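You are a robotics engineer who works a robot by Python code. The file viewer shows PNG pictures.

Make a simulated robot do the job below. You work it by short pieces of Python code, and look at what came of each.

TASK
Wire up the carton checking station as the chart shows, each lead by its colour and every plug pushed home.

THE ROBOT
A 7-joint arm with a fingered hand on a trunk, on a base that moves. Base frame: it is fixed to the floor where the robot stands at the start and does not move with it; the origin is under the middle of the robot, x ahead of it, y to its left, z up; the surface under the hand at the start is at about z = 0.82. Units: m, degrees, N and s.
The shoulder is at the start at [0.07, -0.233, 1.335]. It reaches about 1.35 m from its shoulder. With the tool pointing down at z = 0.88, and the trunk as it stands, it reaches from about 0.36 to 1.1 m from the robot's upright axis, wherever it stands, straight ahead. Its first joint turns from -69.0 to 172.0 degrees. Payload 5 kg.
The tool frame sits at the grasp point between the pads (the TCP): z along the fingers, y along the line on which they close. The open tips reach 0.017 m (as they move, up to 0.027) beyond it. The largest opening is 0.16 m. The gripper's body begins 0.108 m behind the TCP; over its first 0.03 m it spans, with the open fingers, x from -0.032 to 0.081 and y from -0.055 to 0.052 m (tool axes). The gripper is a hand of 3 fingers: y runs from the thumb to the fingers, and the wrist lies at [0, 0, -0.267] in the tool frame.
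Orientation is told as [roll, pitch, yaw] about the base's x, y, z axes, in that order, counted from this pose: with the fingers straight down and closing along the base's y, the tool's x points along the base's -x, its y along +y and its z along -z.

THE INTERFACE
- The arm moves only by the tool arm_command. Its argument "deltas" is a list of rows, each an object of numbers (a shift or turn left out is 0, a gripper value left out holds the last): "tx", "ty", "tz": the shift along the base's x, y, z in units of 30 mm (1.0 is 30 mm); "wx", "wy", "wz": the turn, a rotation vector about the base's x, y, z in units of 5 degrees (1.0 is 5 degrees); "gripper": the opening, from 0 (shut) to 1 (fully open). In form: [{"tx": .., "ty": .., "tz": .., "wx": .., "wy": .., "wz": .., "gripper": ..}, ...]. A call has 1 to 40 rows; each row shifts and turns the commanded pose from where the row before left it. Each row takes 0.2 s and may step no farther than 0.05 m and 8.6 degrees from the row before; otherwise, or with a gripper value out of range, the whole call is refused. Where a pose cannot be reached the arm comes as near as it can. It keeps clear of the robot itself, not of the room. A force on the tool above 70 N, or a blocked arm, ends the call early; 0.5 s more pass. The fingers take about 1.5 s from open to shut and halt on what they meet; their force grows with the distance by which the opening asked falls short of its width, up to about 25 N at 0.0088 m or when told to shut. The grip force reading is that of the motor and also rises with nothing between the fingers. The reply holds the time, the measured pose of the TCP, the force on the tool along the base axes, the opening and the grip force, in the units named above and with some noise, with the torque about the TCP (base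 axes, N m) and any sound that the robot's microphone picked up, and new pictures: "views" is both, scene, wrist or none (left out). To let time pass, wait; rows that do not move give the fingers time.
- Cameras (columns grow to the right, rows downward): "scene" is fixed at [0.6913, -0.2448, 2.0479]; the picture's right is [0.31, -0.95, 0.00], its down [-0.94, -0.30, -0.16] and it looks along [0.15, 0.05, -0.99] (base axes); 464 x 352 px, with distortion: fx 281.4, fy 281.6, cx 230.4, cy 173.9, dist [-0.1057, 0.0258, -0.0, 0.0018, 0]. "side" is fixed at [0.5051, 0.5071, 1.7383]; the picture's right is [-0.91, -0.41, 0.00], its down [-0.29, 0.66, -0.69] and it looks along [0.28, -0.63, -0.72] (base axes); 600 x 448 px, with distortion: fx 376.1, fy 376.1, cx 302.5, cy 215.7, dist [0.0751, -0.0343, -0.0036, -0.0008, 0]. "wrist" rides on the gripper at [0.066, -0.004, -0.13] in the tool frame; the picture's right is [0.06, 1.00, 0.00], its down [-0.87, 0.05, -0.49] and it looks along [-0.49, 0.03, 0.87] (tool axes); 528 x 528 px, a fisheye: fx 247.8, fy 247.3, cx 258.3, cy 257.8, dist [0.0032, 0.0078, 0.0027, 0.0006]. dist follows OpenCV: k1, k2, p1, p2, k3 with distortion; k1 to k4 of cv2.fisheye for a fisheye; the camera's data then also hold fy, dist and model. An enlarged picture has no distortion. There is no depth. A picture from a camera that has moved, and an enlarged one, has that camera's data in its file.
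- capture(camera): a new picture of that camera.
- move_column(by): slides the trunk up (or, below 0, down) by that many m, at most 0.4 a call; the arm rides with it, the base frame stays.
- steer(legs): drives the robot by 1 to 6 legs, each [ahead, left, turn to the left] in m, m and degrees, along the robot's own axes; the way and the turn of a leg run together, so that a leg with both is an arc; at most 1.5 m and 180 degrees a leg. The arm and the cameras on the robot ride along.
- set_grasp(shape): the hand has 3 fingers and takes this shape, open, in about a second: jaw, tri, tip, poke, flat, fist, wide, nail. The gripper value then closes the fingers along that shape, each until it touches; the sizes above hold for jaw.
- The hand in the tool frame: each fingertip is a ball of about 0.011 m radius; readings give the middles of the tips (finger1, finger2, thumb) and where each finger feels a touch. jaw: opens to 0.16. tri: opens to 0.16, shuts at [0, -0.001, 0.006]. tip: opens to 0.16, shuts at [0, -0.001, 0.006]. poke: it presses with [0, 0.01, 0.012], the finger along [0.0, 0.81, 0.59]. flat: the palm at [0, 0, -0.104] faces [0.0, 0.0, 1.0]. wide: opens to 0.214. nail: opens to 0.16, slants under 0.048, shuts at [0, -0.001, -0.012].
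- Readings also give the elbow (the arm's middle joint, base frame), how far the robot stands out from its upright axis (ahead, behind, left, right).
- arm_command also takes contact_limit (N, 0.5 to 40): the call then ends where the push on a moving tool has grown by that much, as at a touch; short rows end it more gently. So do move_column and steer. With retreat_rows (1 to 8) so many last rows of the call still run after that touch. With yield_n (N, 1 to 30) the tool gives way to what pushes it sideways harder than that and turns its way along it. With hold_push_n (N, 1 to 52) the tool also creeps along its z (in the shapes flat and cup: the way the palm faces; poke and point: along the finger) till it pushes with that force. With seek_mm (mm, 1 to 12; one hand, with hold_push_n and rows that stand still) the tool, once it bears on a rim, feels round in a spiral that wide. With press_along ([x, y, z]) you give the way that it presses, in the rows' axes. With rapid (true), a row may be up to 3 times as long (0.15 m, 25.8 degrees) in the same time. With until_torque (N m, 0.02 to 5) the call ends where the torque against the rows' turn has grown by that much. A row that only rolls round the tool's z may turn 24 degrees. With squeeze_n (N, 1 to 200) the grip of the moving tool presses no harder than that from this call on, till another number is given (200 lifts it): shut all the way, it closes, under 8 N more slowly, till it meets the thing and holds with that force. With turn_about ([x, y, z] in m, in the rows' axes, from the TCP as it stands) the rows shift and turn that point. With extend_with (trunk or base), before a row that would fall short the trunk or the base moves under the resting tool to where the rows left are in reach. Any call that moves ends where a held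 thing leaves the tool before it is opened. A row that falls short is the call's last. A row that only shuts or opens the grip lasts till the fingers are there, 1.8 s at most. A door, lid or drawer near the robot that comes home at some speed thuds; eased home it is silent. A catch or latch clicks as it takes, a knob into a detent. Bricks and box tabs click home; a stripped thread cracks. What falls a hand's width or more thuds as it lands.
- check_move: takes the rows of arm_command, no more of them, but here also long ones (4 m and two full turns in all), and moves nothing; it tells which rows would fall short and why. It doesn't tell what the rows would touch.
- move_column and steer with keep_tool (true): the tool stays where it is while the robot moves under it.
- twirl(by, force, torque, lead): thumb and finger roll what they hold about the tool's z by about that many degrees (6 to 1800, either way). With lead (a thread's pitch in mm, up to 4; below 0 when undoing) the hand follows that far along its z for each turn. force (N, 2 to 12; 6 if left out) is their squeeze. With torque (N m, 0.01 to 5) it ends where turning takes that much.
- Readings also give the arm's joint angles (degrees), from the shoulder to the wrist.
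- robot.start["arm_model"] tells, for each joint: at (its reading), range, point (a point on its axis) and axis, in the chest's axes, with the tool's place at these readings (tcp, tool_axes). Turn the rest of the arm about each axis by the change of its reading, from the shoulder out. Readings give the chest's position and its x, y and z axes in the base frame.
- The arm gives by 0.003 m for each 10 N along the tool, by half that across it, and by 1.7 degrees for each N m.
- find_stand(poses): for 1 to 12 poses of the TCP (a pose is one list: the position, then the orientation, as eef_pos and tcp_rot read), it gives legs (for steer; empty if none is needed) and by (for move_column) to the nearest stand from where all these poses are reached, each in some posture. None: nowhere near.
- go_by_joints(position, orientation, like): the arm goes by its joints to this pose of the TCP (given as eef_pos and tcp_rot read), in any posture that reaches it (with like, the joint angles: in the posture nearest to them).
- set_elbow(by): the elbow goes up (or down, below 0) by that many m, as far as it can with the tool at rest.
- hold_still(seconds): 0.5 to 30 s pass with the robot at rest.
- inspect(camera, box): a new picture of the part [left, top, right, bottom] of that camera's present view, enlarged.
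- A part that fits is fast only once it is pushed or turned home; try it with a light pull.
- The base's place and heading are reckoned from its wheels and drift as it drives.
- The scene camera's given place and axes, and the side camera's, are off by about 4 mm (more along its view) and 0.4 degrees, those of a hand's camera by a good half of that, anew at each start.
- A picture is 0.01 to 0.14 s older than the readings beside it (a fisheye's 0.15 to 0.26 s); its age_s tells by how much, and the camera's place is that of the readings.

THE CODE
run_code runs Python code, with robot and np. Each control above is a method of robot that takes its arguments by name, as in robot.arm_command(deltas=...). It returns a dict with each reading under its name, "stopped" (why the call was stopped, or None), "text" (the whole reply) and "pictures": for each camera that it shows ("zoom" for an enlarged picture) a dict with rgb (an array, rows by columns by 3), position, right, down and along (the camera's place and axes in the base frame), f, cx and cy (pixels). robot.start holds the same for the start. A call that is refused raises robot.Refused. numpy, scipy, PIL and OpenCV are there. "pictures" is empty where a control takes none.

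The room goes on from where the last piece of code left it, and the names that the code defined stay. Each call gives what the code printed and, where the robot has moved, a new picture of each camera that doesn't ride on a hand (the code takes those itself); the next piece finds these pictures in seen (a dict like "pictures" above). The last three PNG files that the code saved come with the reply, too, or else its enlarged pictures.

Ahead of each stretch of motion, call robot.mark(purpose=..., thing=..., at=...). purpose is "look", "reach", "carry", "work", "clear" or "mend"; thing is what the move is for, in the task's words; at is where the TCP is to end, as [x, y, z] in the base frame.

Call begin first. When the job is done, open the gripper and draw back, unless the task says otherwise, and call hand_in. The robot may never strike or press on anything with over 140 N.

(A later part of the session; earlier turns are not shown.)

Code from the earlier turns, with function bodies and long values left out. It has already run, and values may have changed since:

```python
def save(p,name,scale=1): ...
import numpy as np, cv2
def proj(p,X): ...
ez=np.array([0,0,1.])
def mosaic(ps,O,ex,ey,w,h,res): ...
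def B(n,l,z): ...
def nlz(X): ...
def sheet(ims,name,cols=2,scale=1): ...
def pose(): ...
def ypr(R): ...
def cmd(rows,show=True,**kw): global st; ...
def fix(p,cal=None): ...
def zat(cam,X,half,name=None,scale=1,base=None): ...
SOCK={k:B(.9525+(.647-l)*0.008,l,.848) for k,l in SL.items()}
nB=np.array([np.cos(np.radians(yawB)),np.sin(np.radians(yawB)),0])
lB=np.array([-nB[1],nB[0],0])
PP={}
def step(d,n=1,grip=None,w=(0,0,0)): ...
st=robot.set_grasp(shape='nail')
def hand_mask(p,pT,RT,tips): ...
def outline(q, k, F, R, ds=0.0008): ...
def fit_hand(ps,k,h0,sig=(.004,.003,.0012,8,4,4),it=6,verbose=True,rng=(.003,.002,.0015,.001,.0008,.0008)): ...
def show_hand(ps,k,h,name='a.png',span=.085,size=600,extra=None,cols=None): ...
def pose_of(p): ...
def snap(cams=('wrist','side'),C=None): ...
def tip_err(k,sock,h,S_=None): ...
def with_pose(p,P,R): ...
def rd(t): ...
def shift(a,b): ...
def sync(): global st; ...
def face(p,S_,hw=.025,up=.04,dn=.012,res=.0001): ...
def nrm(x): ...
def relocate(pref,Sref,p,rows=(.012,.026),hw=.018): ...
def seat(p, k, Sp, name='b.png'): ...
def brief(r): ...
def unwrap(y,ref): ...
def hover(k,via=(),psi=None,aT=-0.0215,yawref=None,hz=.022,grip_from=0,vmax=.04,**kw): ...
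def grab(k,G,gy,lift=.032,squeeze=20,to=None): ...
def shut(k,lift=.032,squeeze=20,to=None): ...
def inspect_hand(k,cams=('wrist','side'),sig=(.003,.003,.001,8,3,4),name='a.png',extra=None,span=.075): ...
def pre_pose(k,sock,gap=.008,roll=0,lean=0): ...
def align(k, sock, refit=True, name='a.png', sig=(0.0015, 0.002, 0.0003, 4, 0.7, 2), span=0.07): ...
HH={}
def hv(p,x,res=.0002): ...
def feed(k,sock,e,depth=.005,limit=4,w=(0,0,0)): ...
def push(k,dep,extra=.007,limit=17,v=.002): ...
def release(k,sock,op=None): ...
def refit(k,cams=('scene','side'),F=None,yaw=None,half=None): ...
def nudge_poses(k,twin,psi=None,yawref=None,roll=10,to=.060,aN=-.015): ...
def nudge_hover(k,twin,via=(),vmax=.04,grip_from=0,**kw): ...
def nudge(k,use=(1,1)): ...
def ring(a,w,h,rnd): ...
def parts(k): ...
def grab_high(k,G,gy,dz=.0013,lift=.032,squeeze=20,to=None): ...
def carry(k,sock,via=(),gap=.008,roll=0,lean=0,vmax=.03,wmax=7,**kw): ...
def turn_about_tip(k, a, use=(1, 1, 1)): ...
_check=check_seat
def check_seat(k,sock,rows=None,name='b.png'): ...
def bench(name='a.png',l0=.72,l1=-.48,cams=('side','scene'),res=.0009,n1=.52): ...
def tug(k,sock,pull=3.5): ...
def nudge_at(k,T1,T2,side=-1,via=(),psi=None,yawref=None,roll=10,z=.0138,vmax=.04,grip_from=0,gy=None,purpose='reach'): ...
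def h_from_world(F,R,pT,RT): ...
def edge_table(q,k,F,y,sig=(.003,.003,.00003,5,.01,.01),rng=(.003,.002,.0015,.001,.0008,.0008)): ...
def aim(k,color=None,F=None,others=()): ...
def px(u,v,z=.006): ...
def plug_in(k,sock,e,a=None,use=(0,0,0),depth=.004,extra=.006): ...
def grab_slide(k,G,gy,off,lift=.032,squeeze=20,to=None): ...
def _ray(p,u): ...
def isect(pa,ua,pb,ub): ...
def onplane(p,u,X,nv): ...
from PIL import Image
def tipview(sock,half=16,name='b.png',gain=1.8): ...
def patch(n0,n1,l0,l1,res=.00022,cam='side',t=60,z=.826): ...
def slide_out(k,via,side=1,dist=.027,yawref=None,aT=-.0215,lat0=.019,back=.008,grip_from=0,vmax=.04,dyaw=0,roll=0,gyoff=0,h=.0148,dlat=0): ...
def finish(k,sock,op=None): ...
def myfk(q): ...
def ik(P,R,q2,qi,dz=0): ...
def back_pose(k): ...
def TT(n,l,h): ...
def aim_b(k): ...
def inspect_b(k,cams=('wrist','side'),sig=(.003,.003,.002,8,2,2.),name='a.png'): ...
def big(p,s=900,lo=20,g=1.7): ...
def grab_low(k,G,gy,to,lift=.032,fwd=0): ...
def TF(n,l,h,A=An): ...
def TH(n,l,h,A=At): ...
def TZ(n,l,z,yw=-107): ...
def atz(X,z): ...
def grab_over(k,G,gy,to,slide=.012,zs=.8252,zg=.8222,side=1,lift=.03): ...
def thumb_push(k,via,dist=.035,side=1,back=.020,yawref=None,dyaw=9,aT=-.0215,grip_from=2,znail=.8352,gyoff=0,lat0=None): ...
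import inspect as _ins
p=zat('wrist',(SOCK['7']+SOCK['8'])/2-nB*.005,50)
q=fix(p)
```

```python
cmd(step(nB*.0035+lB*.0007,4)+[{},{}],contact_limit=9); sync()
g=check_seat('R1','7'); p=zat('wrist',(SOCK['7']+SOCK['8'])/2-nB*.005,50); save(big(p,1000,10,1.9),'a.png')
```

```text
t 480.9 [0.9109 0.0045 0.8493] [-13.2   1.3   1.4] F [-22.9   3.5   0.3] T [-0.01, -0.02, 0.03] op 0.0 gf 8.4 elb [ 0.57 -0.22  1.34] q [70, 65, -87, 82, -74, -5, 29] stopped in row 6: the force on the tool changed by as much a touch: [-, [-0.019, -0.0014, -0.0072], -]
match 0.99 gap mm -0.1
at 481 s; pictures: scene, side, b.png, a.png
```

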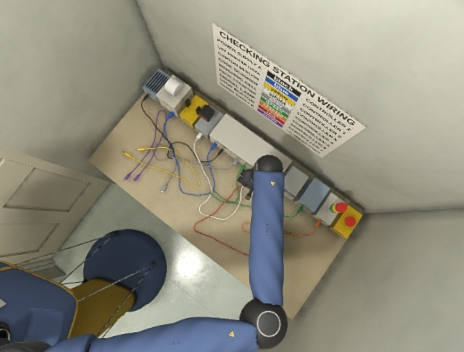

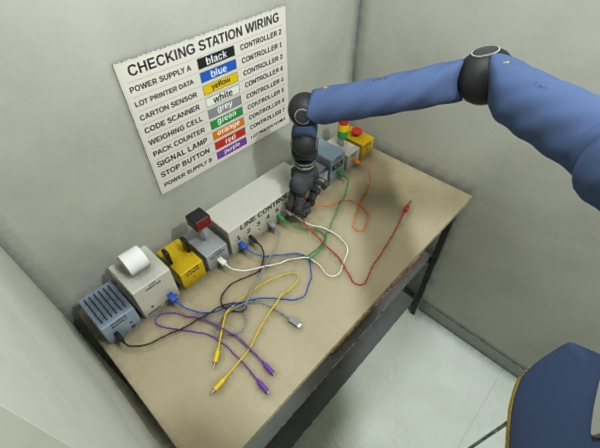

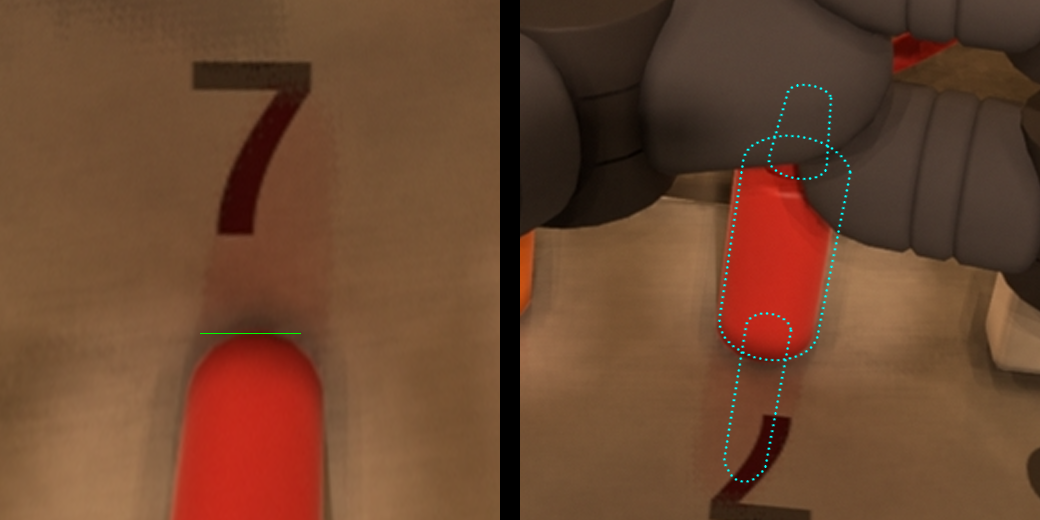

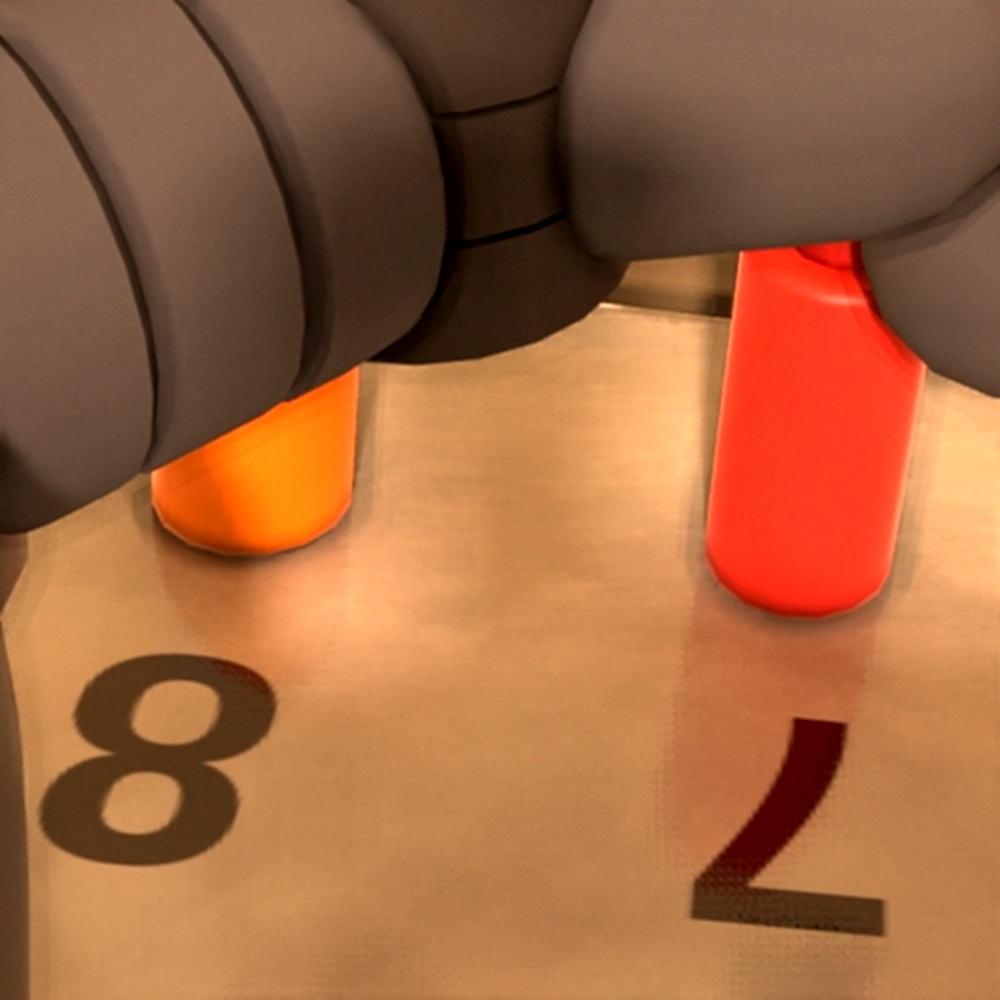

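```python
g=tug('R1','7'); print(st.get('mean force'))
if g<.0008: release('R1','7',op=.020)
sh=refit('R2',F=(0.686,-0.273),yaw=-100); sheet(sh,'b.png',cols=2)
bench('a.png',l0=.25,l1=-.48,res=.0006)
```

```text
t 481.8 [0.9081 0.0048 0.8501] [-13.2   1.2   1.4] F [0.8 2.8 0.4] T [0.01, 0.0, 0.05] op 0.0 gf 5.2 elb [ 0.57 -0.22  1.33] q [70, 65, -87, 82, -74, -5, 29]  touch: [-, [-0.0151, -0.002, -0.0051], -]
t 482.9 [0.9066 0.0047 0.85  ] [-13.3   1.2   1.4] F [ 3.7  1.8 -0. ] T [0.01, -0.01, 0.02] op 0.0 gf 5.1 elb [ 0.57 -0.23  1.34] q [70, 65, -87, 83, -74, -5, 30]  touch: [-, [-0.0164, -0.0031, -0.0057], -]
match 0.99 gap mm -0.0
[4.09, 0.52, -0.01]
t 484.5 [0.9064 0.0042 0.85  ] [-13.3   1.3   1.4] F [ 0.9  0.5 -0.1] T [0.01, -0.01, -0.02] op 0.0184 gf 0.2 elb [ 0.57 -0.23  1.34] q [70, 65, -87, 83, -74, -5, 30] 
R2 scene [ 0.7124 -0.2807  0.828 ] -23.9
R2 side [ 0.6861 -0.2702  0.828 ] -96.9
at 485 s; pictures: scene, side, c.png, b.png, a.png
```

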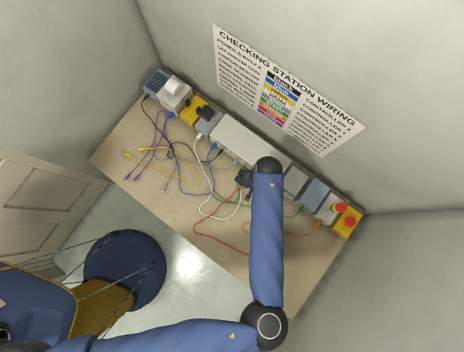

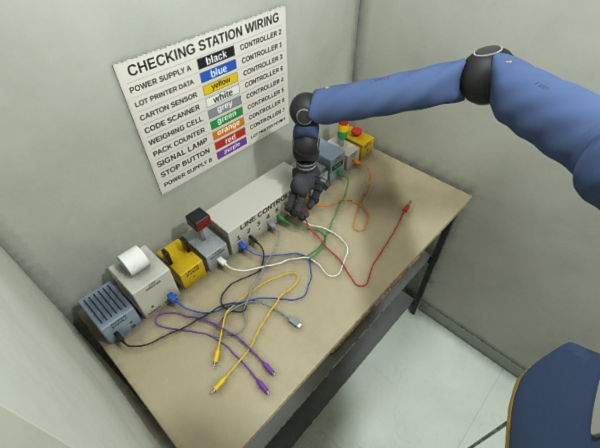

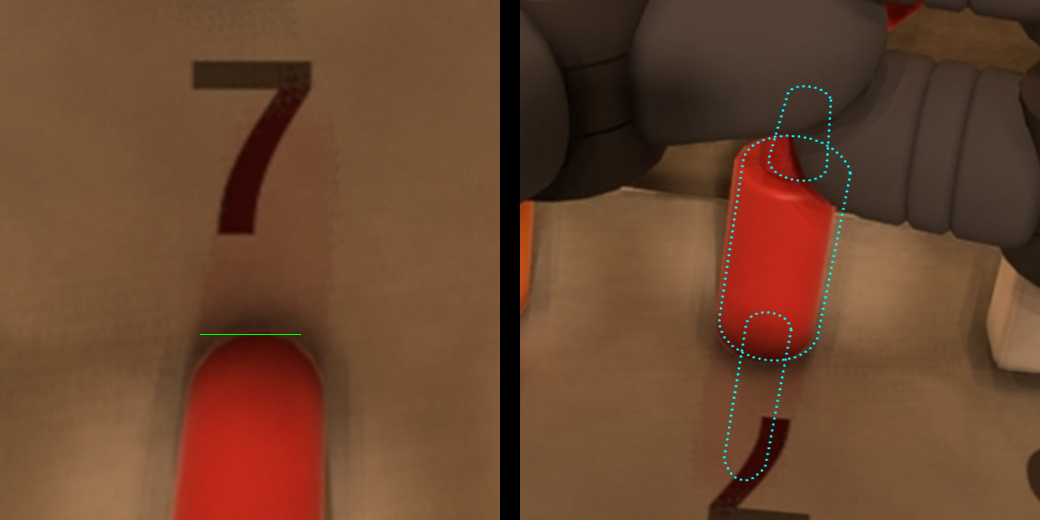

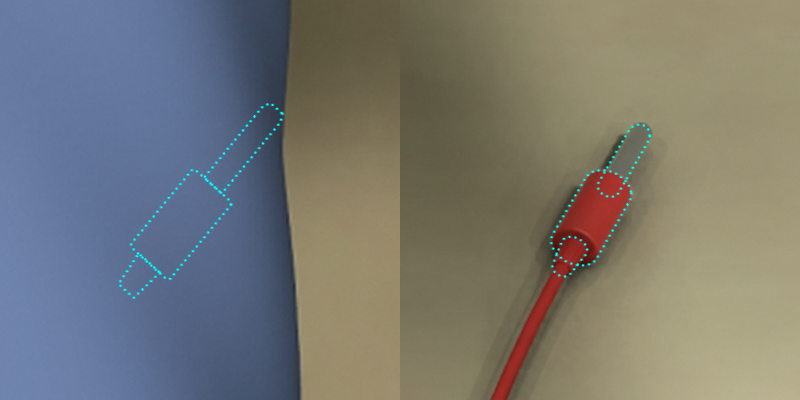

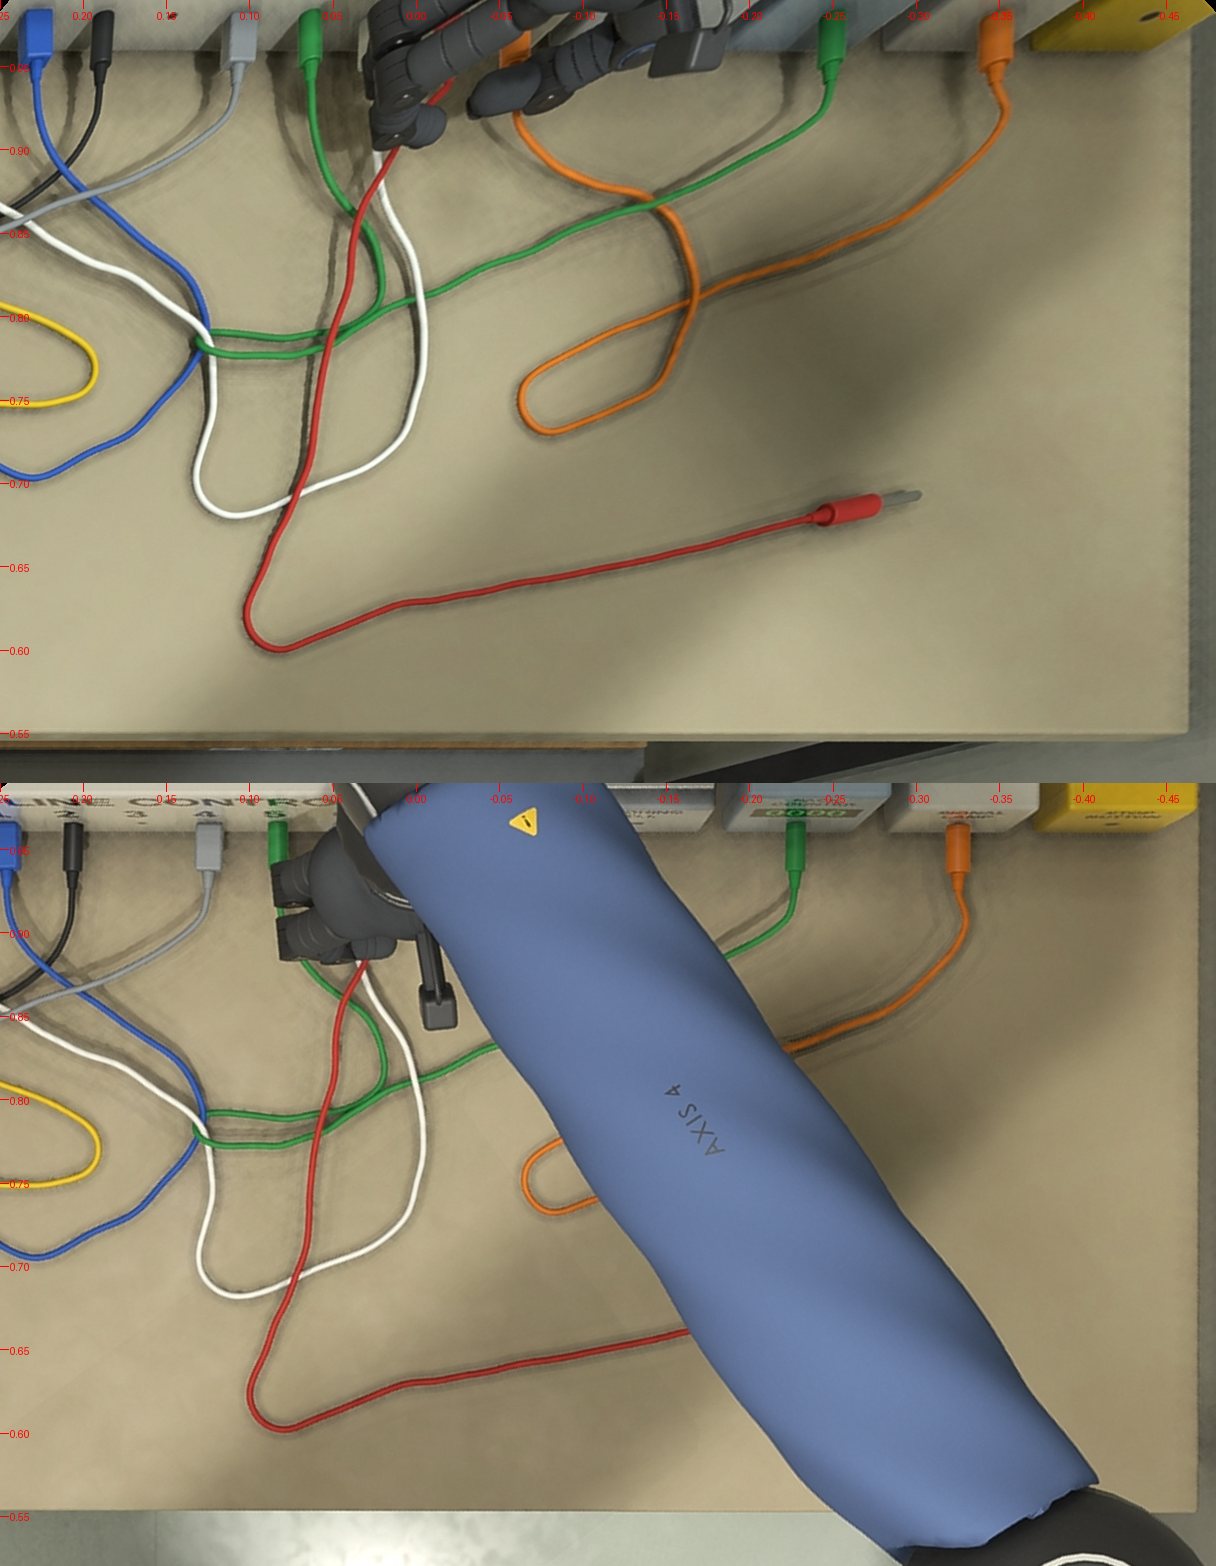

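```python
PP['R2']=(B(.686,-.271,.828),-97.5); P,R=pose(); A0=tuple(ypr(R))
G,gy=hover('R2',via=[(P+ez*.04-nB*.012,A0),(B(.80,-.10,.90),(-50,0,0))],aT=-.0215,grip_from=1) or (None,None)
G,gy=aim('R2')
```

```text
t 487.7 [ 0.6791 -0.248   0.8407] [-88.3  -0.1  -0.2] F [ 0.7 -0.2  0.5] T [0.01, 0.05, -0.01] op 0.0211 gf 0.0 elb [ 0.34 -0.37  1.44] q [54, 95, -87, 101, -57, -4, 94] 
plug [ 0.6865 -0.2709  0.828 ] -97.0 moved [0.  0.5] hand err a,b,z [ 0.3 -1.  19.5] yaw err -0.3
at 488 s; pictures: scene, side, a.png
```

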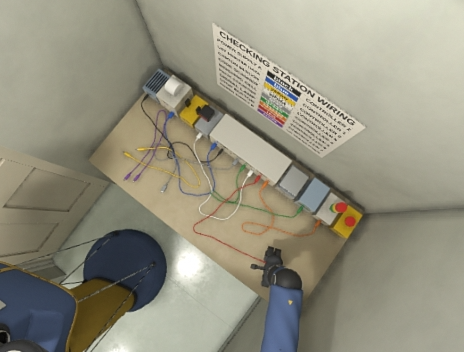

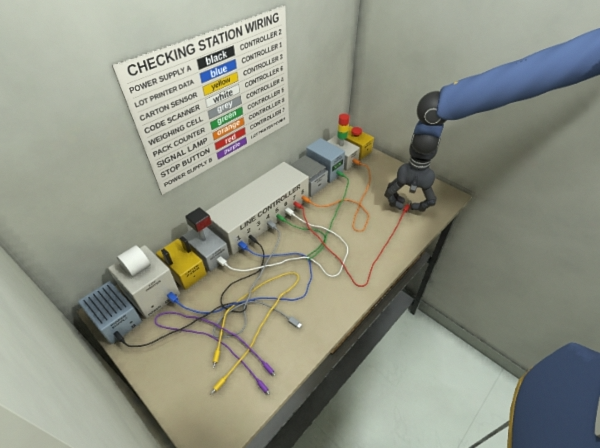

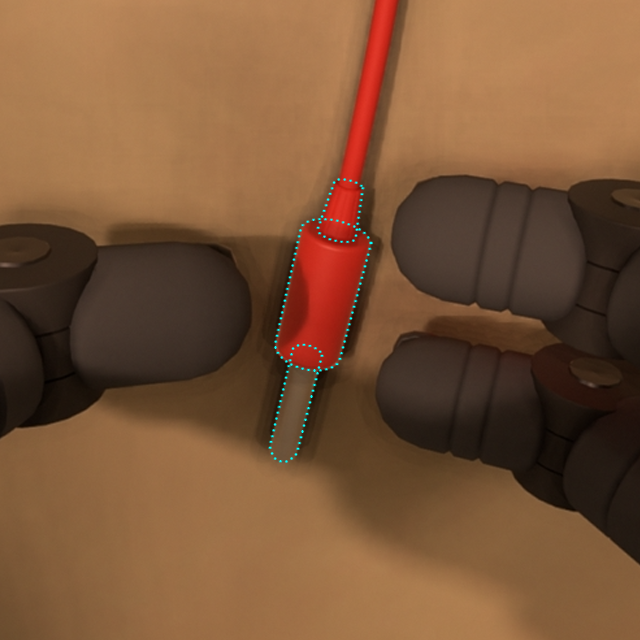

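```python
ok=grab_low('R2',G,gy,'SB')
if ok:
    HH['R2']=np.array([-.0245,-.003,-.0074,7.6,1,0]); inspect_hand('R2'); print(st['fingertips'])
    P,A=pre_pose('R2','SB',.008,-15,0); print(nlz(P),A)
```

```text
t 489.2 [ 0.6777 -0.2479  0.8218] [-88.3  -0.1  -0.2] F [ 0.3  0.2 -0.1] T [-0.03, -0.03, -0.03] op 0.0211 gf 0.0 elb [ 0.35 -0.37  1.44] q [53, 94, -88, 100, -55, -4, 94] 
t 490.1 [ 0.6787 -0.2475  0.8192] [-88.3  -0.1  -0.2] F [ 0.  -0.1  0.2] T [-0.02, 0.0, 0.01] op 0.0211 gf 0.0 elb [ 0.36 -0.37  1.43] q [53, 94, -88, 100, -55, -4, 94]  touch: [-, [-0.0144, 0.0188, -0.0015], -]
t 491.8 [ 0.679  -0.2476  0.8189] [-88.3  -0.1  -0.2] F [-0.3  1.1  3.4] T [-0.02, 0.01, -0.02] op 0.0054 gf 5.0 elb [ 0.35 -0.37  1.43] q [53, 94, -88, 100, -55, -4, 94]  touch: [[0.013, 0.0065, -0.0078], [-0.0136, 0.0065, -0.0077], [-0.0013, -0.0075, -0.0098]]
t 492.6 [ 0.6797 -0.2472  0.8351] [-88.3  -0.1  -0.1] F [0.6 0.2 0.2] T [0.0, 0.02, 0.01] op 0.0054 gf 5.1 elb [ 0.35 -0.37  1.44] q [53, 94, -87, 101, -57, -4, 94]  touch: [[0.0124, 0.0041, -0.0092], [-0.0141, 0.0044, -0.008], [-0.0008, -0.0071, -0.0099]]
t 493.5 [ 0.6798 -0.246   0.8502] [-88.3  -0.1  -0.2] F [-0.2 -0.6 -0.8] T [-0.04, 0.03, 0.0] op 0.0037 gf 20.5 elb [ 0.34 -0.37  1.44] q [54, 95, -86, 102, -58, -4, 94]  touch: [[0.0132, 0.004, -0.0092], [-0.0134, 0.0048, -0.01], [-0.0006, -0.0075, -0.0114]]
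[[0.0156, 0.0115, -0.0116], [-0.0143, 0.0125, -0.0103], [0.0004, -0.0156, -0.0137]]
hand fit F [-25.2  -4.3  -7.8] psi,pitch,roll [ 8.1  1.2 -0. ] tip [-52.9  -8.3  -8.4] +- [0.4 0.1 0.5] [0.2 0.6 0. ]
[[0.0156, 0.0115, -0.0116], [-0.0143, 0.0125, -0.0103], [0.0004, -0.0156, -0.0137]]
[ 0.8988 -0.4092  0.8454] [-11.729    3.2639 -14.6996]
at 493 s; pictures: scene, side, a.png
```

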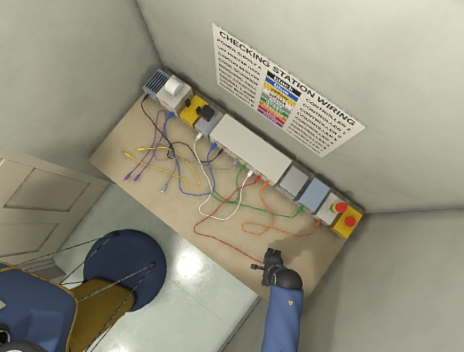

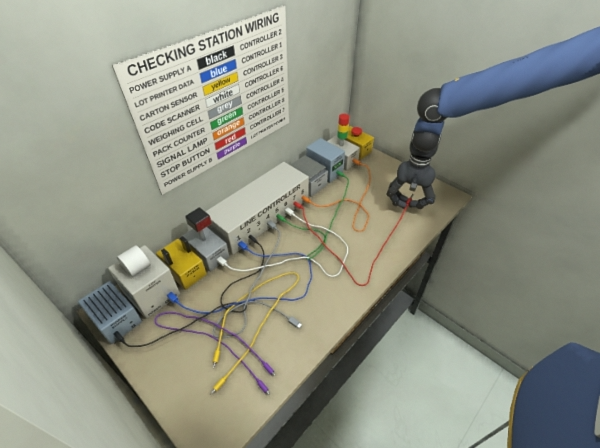

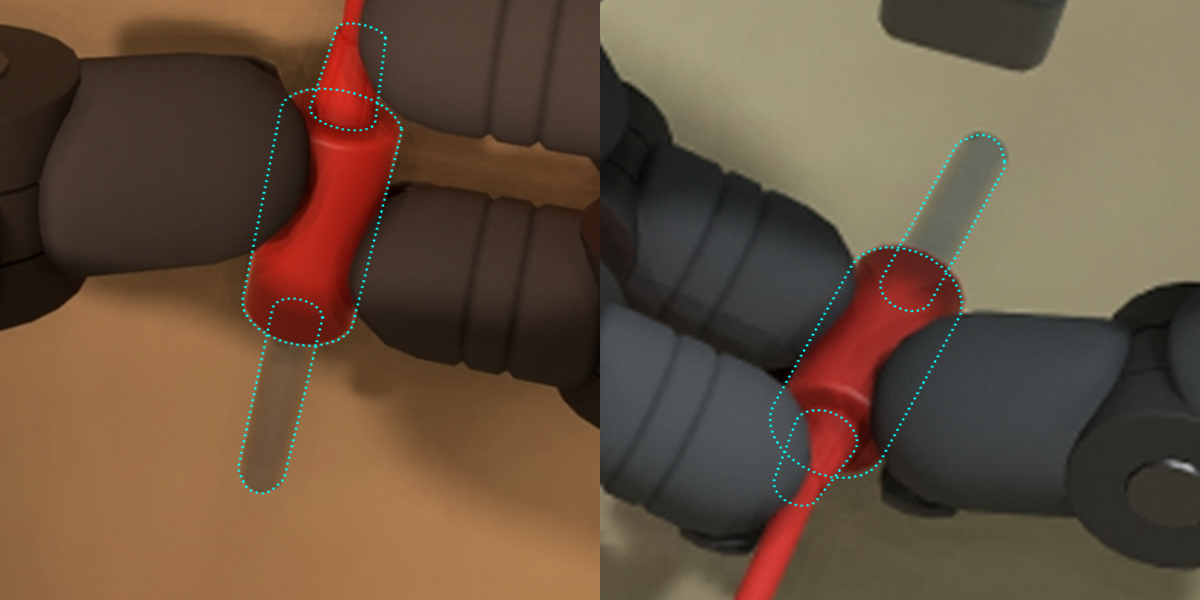

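```python
from PIL import ImageDraw
sync(); P,R=pose()
p=zat('side',P+ez*.06,50); q=fix(p)
def plane_img(q,O,U,V,w,h,res): return np.array(mosaic([q],O,U,V,w,h,res))
ims=[]
for x in (0.0,0.015):
    O=P+R@np.array([x,.11,-.16]); im=Image.fromarray(plane_img(q,O,-R[:,1],R[:,2],733,600,.0003)); d=ImageDraw.Draw(im)
    for y in np.arange(-.1,.11,.02): u=(.11-y)/.0003; d.line([(u,0),(u,600)],fill=(255,0,0) if abs(y)<1e-6 else (255,255,0),width=1); d.text((u+2,2),'%d'%round(y*1000),fill=(255,0,0))
    for z in np.arange(-.16,.02,.02): v=(z+.16)/.0003; d.line([(0,v),(733,v)],fill=(255,255,0),width=1); d.text((2,v+2),'%d'%round(z*1000),fill=(255,0,0))
    ims.append(np.array(im))
sheet(ims,'a.png',cols=2)
p=zat('side',B(.93,-.44,.88),45); q=fix(p); im=Image.fromarray(big(p,1000,10,1.5)); d=ImageDraw.Draw(im); s=1000/p['rgb'].shape[1]
for l,c in ((-.465,(255,0,0)),(-.475,(0,255,0)),(-.485,(0,0,255)),(-.495,(255,255,0))):
    uv=proj(q,np.array([B(n,l,.821) for n in np.linspace(.8,1.05,26)]))*s
    for u in uv: d.ellipse([u[0]-1,u[1]-1,u[0]+1,u[1]+1],fill=c)
im.save('b.png')
p=zat('scene',B(.93,-.44,.86),36); q=fix(p); im=Image.fromarray(big(p,1000,10,1.5)); d=ImageDraw.Draw(im); s=1000/p['rgb'].shape[1]
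for l,c in ((-.465,(255,0,0)),(-.475,(0,255,0)),(-.485,(0,0,255)),(-.495,(255,255,0))):
    uv=proj(q,np.array([B(n,l,.821) for n in np.linspace(.8,1.05,26)]))*s
    for u in uv: d.ellipse([u[0]-1,u[1]-1,u[0]+1,u[1]+1],fill=c)
im.save('c.png')
```

```text
at 493 s; pictures: a.png, b.png, c.png
```

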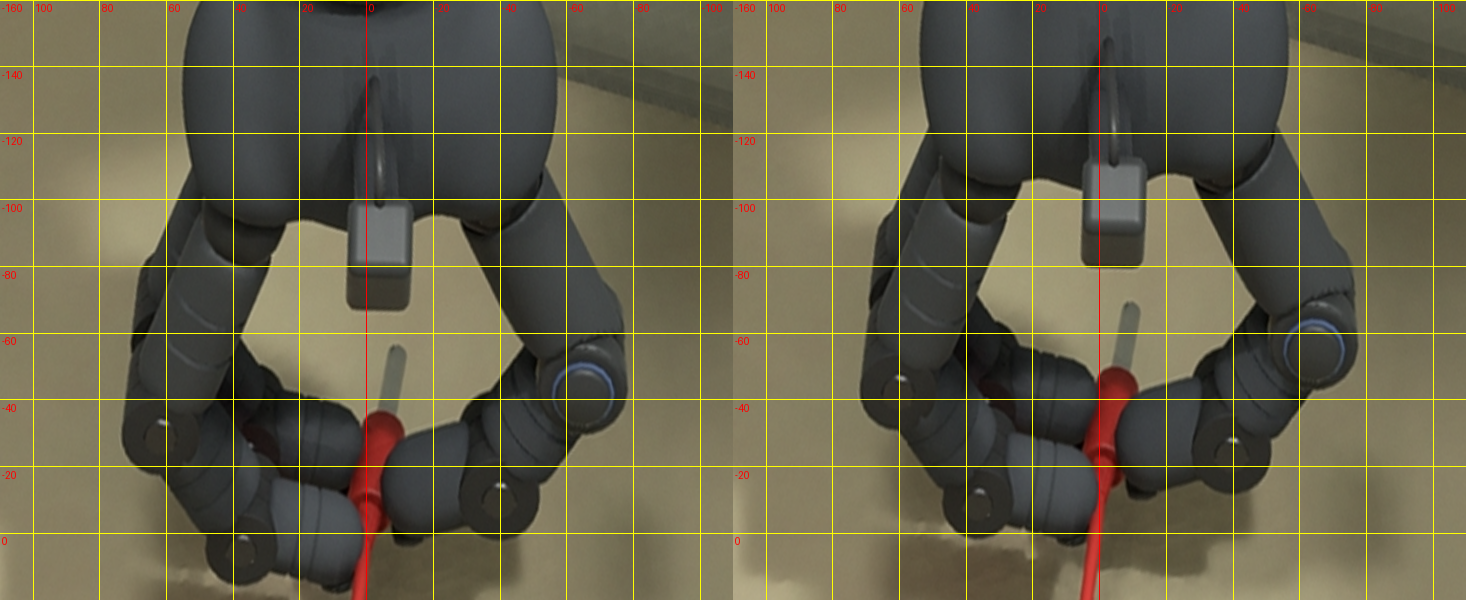

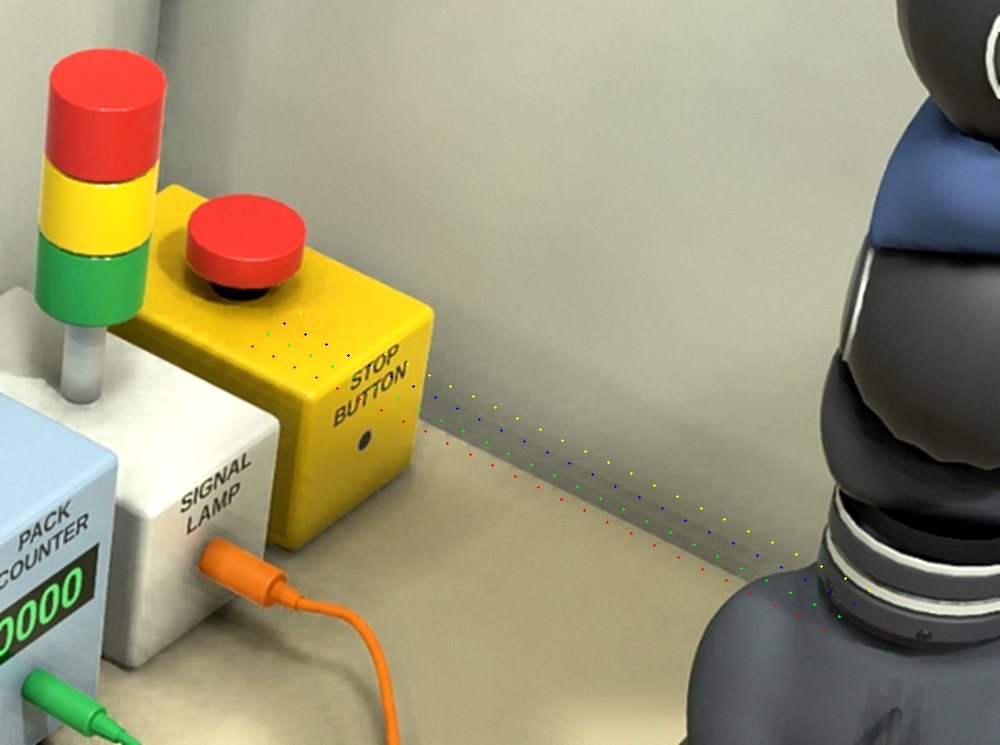

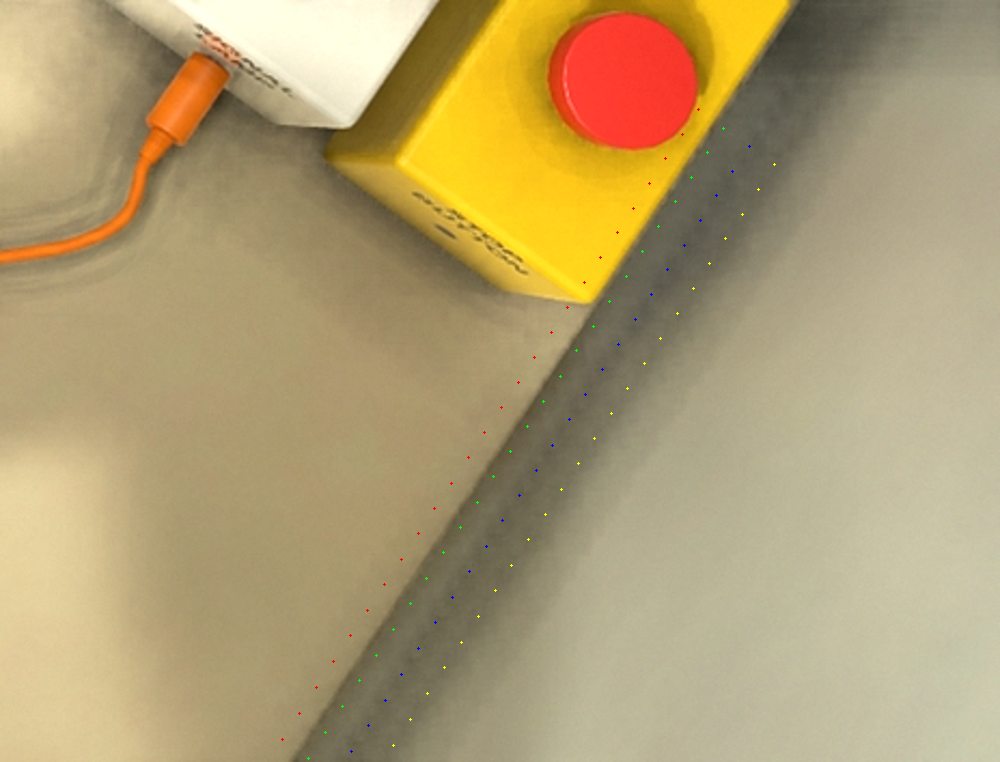

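```python
P,A=pre_pose('R2','SB',.008,-20,0); print(nlz(P),A)
e,a=carry('R2','SB',via=[(B(.74,-.30,.875),(-62,1,-9)),(B(.82,-.375,.868),(-25,3,-18))],gap=.007,roll=-20,contact_limit=8)
print(e,a)
```

```text
[ 0.8988 -0.4098  0.8455] [-12.0397   3.901  -19.6686]
to [ 0.8998 -0.4098  0.8455] [-12.    3.9 -19.7]
t 505.3 [ 0.8994 -0.4105  0.8467] [-11.8   4.  -19.6] F [ 0.2 -0.3 -0.2] T [-0.01, 0.02, 0.0] op 0.0038 gf 20.4 elb [ 0.51 -0.28  1.35] q [64, 74, -85, 58, -71, -16, -4]  touch: [[0.0125, 0.0034, -0.0083], [-0.0139, 0.0045, -0.009], [-0.0012, -0.0072, -0.0098]]
hand fit F [-25.2  -4.1  -7.9] psi,pitch,roll [ 8.3  1.7 -0. ] tip [-52.9  -8.1  -8.7] +- [0.3 0.1 0.3] [0.2 0.5 0. ]
socket seen off by [-0.   0.5 -0.2] size [7.4 7.5]
tip-socket n,l,z [-6.5 -0.9  0.9] yaw,pitch,roll 0.0 0.4 -20.0
[-0.0065 -0.0009  0.0009] [  0.0347   0.4489 -19.9637]
at 505 s; pictures: scene, side, a.png
```

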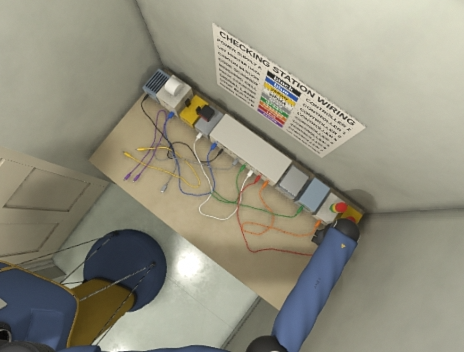

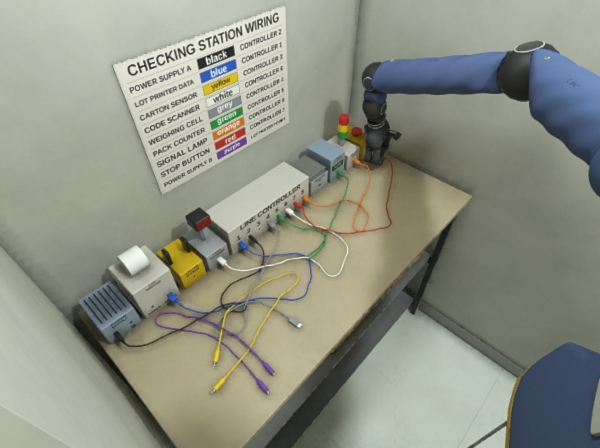

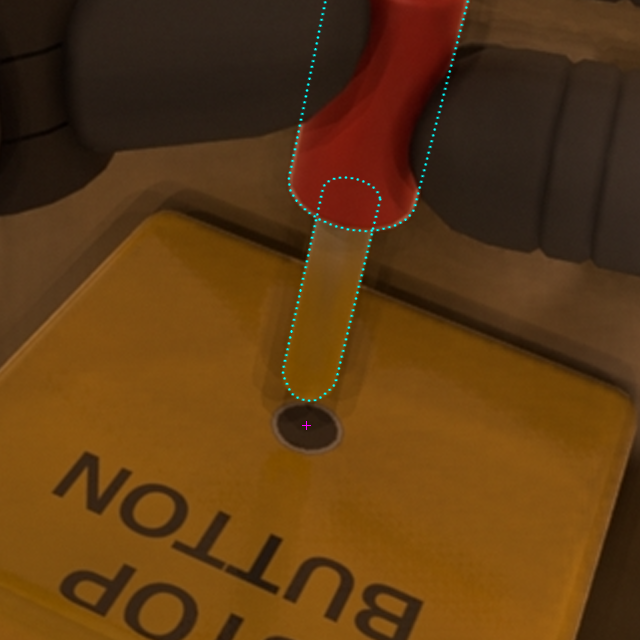

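```python
robot.mark(purpose='work',thing='red plug into STOP BUTTON',at=(pose()[0]+nB*.035).tolist())
cmd(step(nB*.003+lB*.0005-ez*.0004,2)+[{},{}],contact_limit=4)
e,a=align('R2','SB'); tipview('SB',half=16,gain=2.6)
```

```text
t 506.3 [ 0.9039 -0.4105  0.846 ] [-11.8   4.  -19.6] F [-0.   0.3 -0.6] T [-0.01, 0.01, -0.02] op 0.0038 gf 19.8 elb [ 0.51 -0.28  1.34] q [64, 73, -85, 57, -71, -16, -5]  touch: [[0.0117, 0.0043, -0.0079], [-0.0151, 0.0054, -0.009], [-0.0009, -0.0068, -0.0095]]
hand fit F [-25.1  -4.1  -7.9] psi,pitch,roll [ 8.4  1.9 -0. ] tip [-52.8  -8.1  -8.9] +- [0.3 0.1 0.3] [0.2 0.5 0. ]
socket seen off by [0.  0.3 0.9] size [7.5 6.7]
tip-socket n,l,z [-3.3 -0.8  0.1] yaw,pitch,roll 0.0 0.6 -20.0
n [-4.05 17.7 ] l [22.04  9.39] z [-9.67 15.41]
at 506 s; pictures: scene, side, a.png, b.png
```

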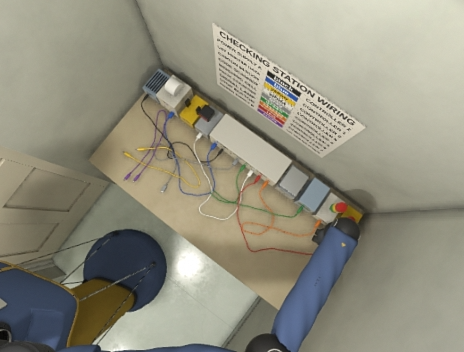

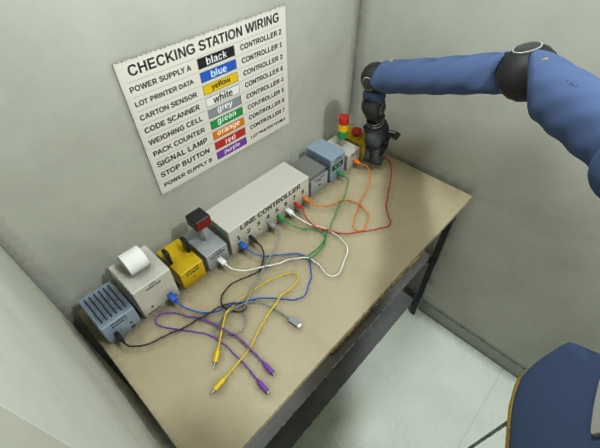

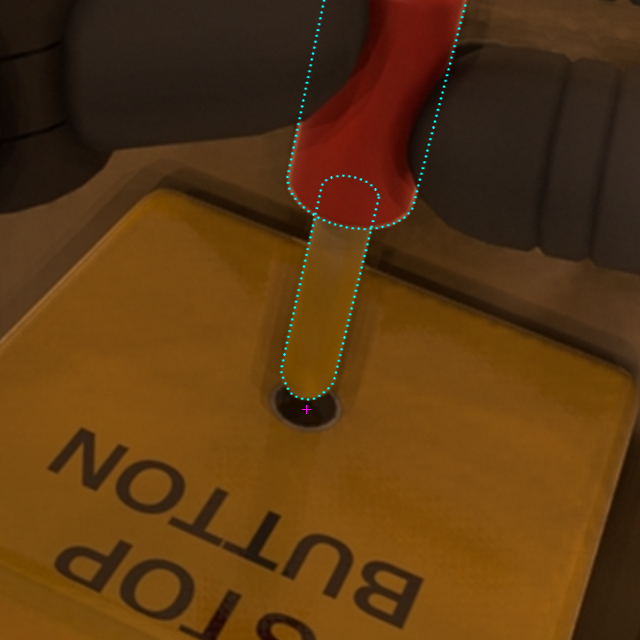

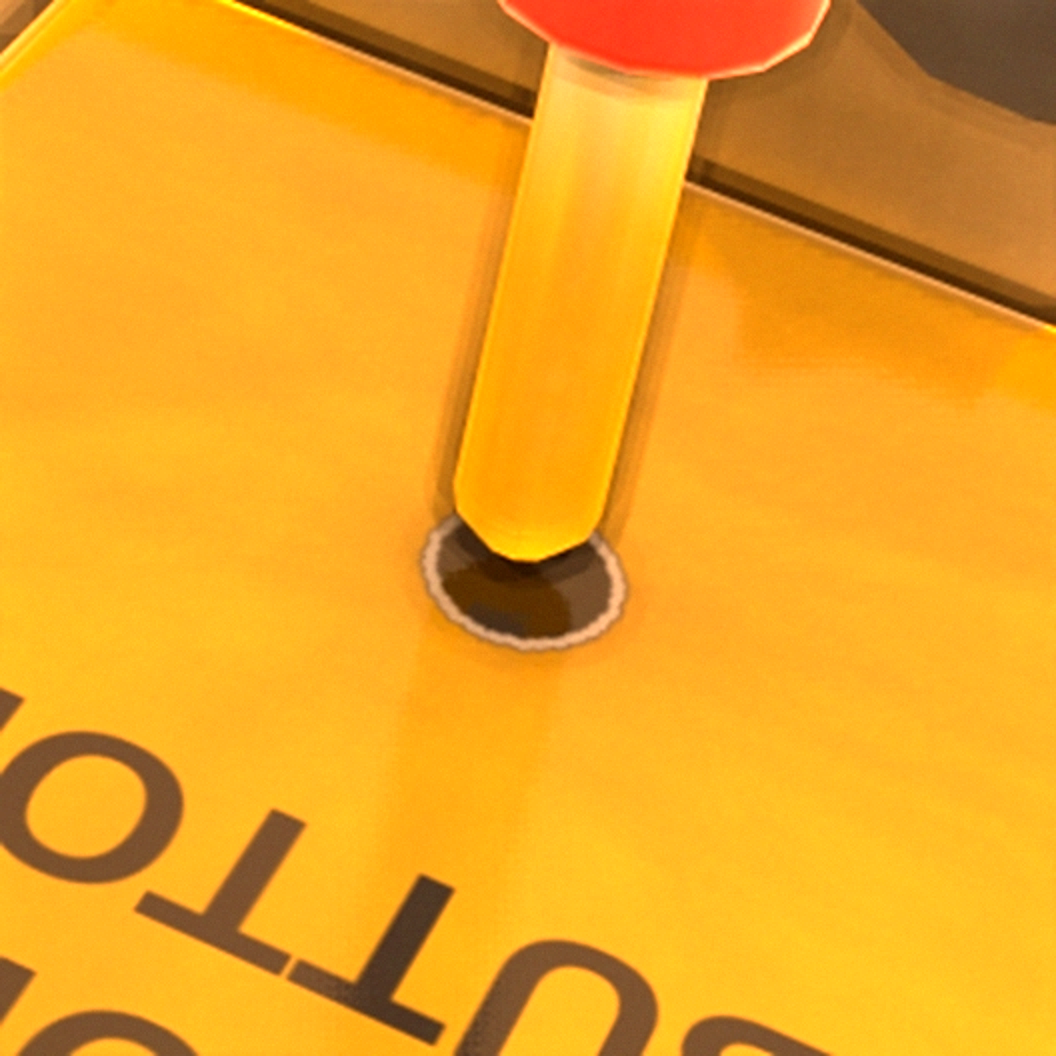

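```python
e=np.array([-.0022,-.0008,-.0007])
dep=feed('R2','SB',e,depth=.008,limit=4); tipview('SB',half=30,gain=2.4); print(st['fingertips'])
```

```text
t 508.3 [ 0.912  -0.4097  0.8446] [-11.9   4.3 -19.2] F [-0.4  0.4 -1.1] T [-0.02, -0.04, -0.01] op 0.0033 gf 19.9 elb [ 0.52 -0.27  1.34] q [64, 72, -84, 54, -72, -15, -6]  touch: [[0.0116, 0.0048, -0.0078], [-0.0143, 0.0043, -0.0092], [-0.0001, -0.0072, -0.0095]]
depth mm 6.5
n [-4.19 18.8 ] l [22.68  9.3 ] z [-9.83 14.75] [[0.0147, 0.0107, -0.0105], [-0.0143, 0.0125, -0.0103], [0.0004, -0.0156, -0.0137]]
at 508 s; pictures: scene, side, b.png
```

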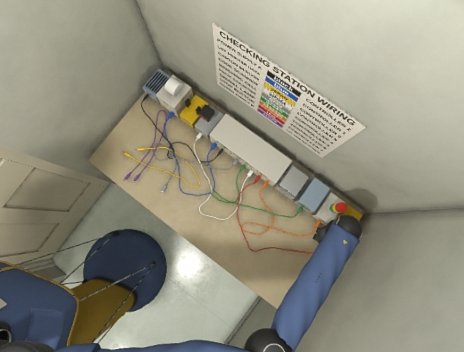

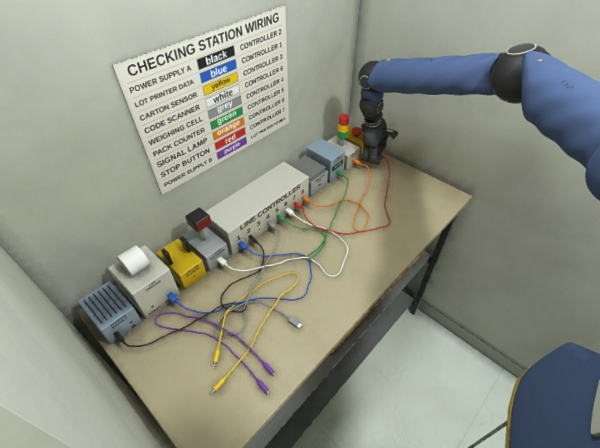

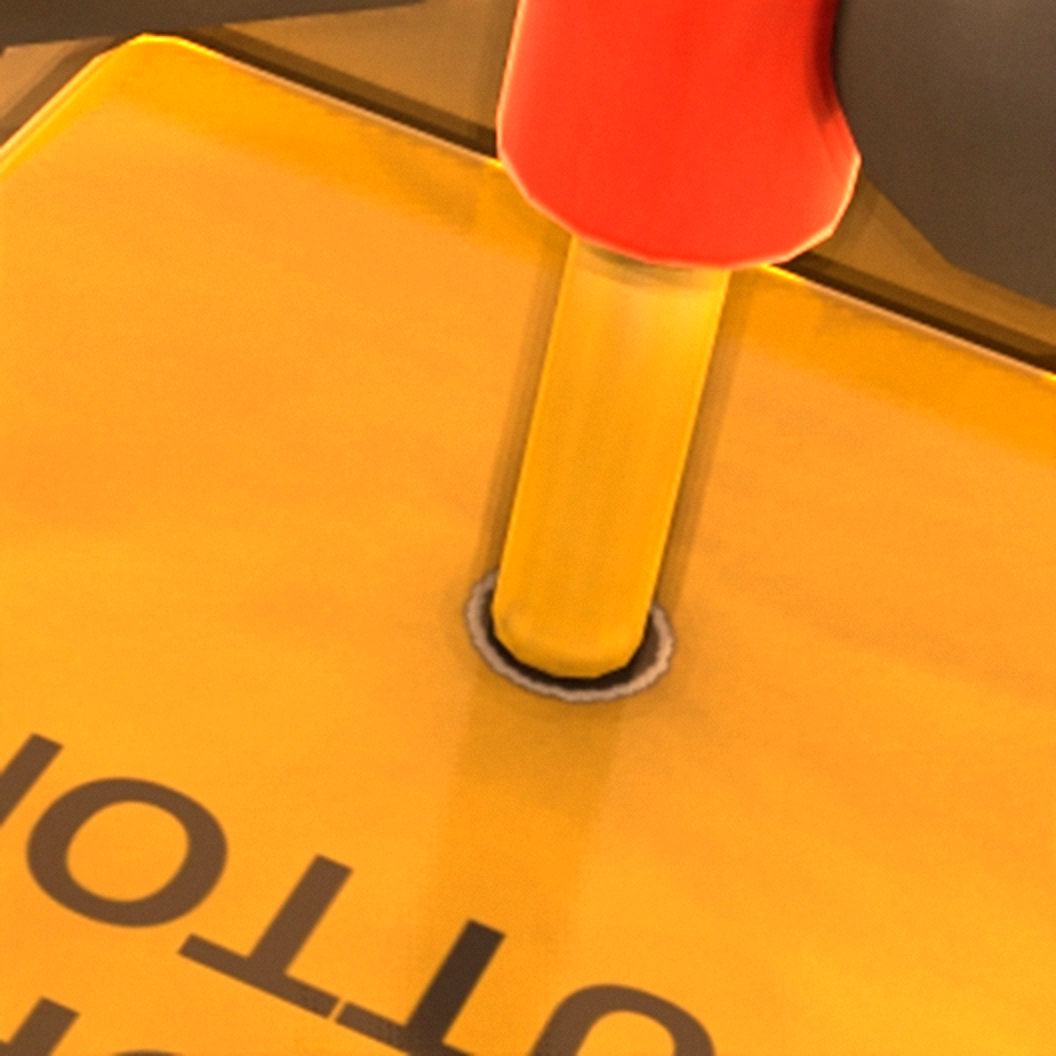

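```python
cmd([dict(gripper=0.0)],squeeze_n=25,show=False); push('R2',dep,extra=.006,v=.002,limit=20); print('snap' in st['text']); print(st['fingertips'])
p=zat('wrist',pose()[0]+nB*.015,100); save(big(p,900,0,2.0),'a.png'); g=check_seat('R2','SB')
```

```text
t 512.2 [ 0.9349 -0.4097  0.8455] [-11.9   4.4 -19.3] F [-14.4   0.5  -1.4] T [-0.05, -0.1, -0.05] op 0.0018 gf 25.1 elb [ 0.54 -0.25  1.34] q [65, 68, -84, 48, -72, -15, -9]  touch: [[0.0135, 0.0036, -0.0081], [-0.0141, 0.0038, -0.0086], [-0.0024, -0.006, -0.0097]] heard: snap
hand depth mm 30.1
True
[[0.0147, 0.0107, -0.0105], [-0.0143, 0.0125, -0.0103], [-0.0004, -0.0148, -0.0125]]
match 0.95 gap mm 0.1
at 512 s; pictures: scene, side, a.png, b.png
```

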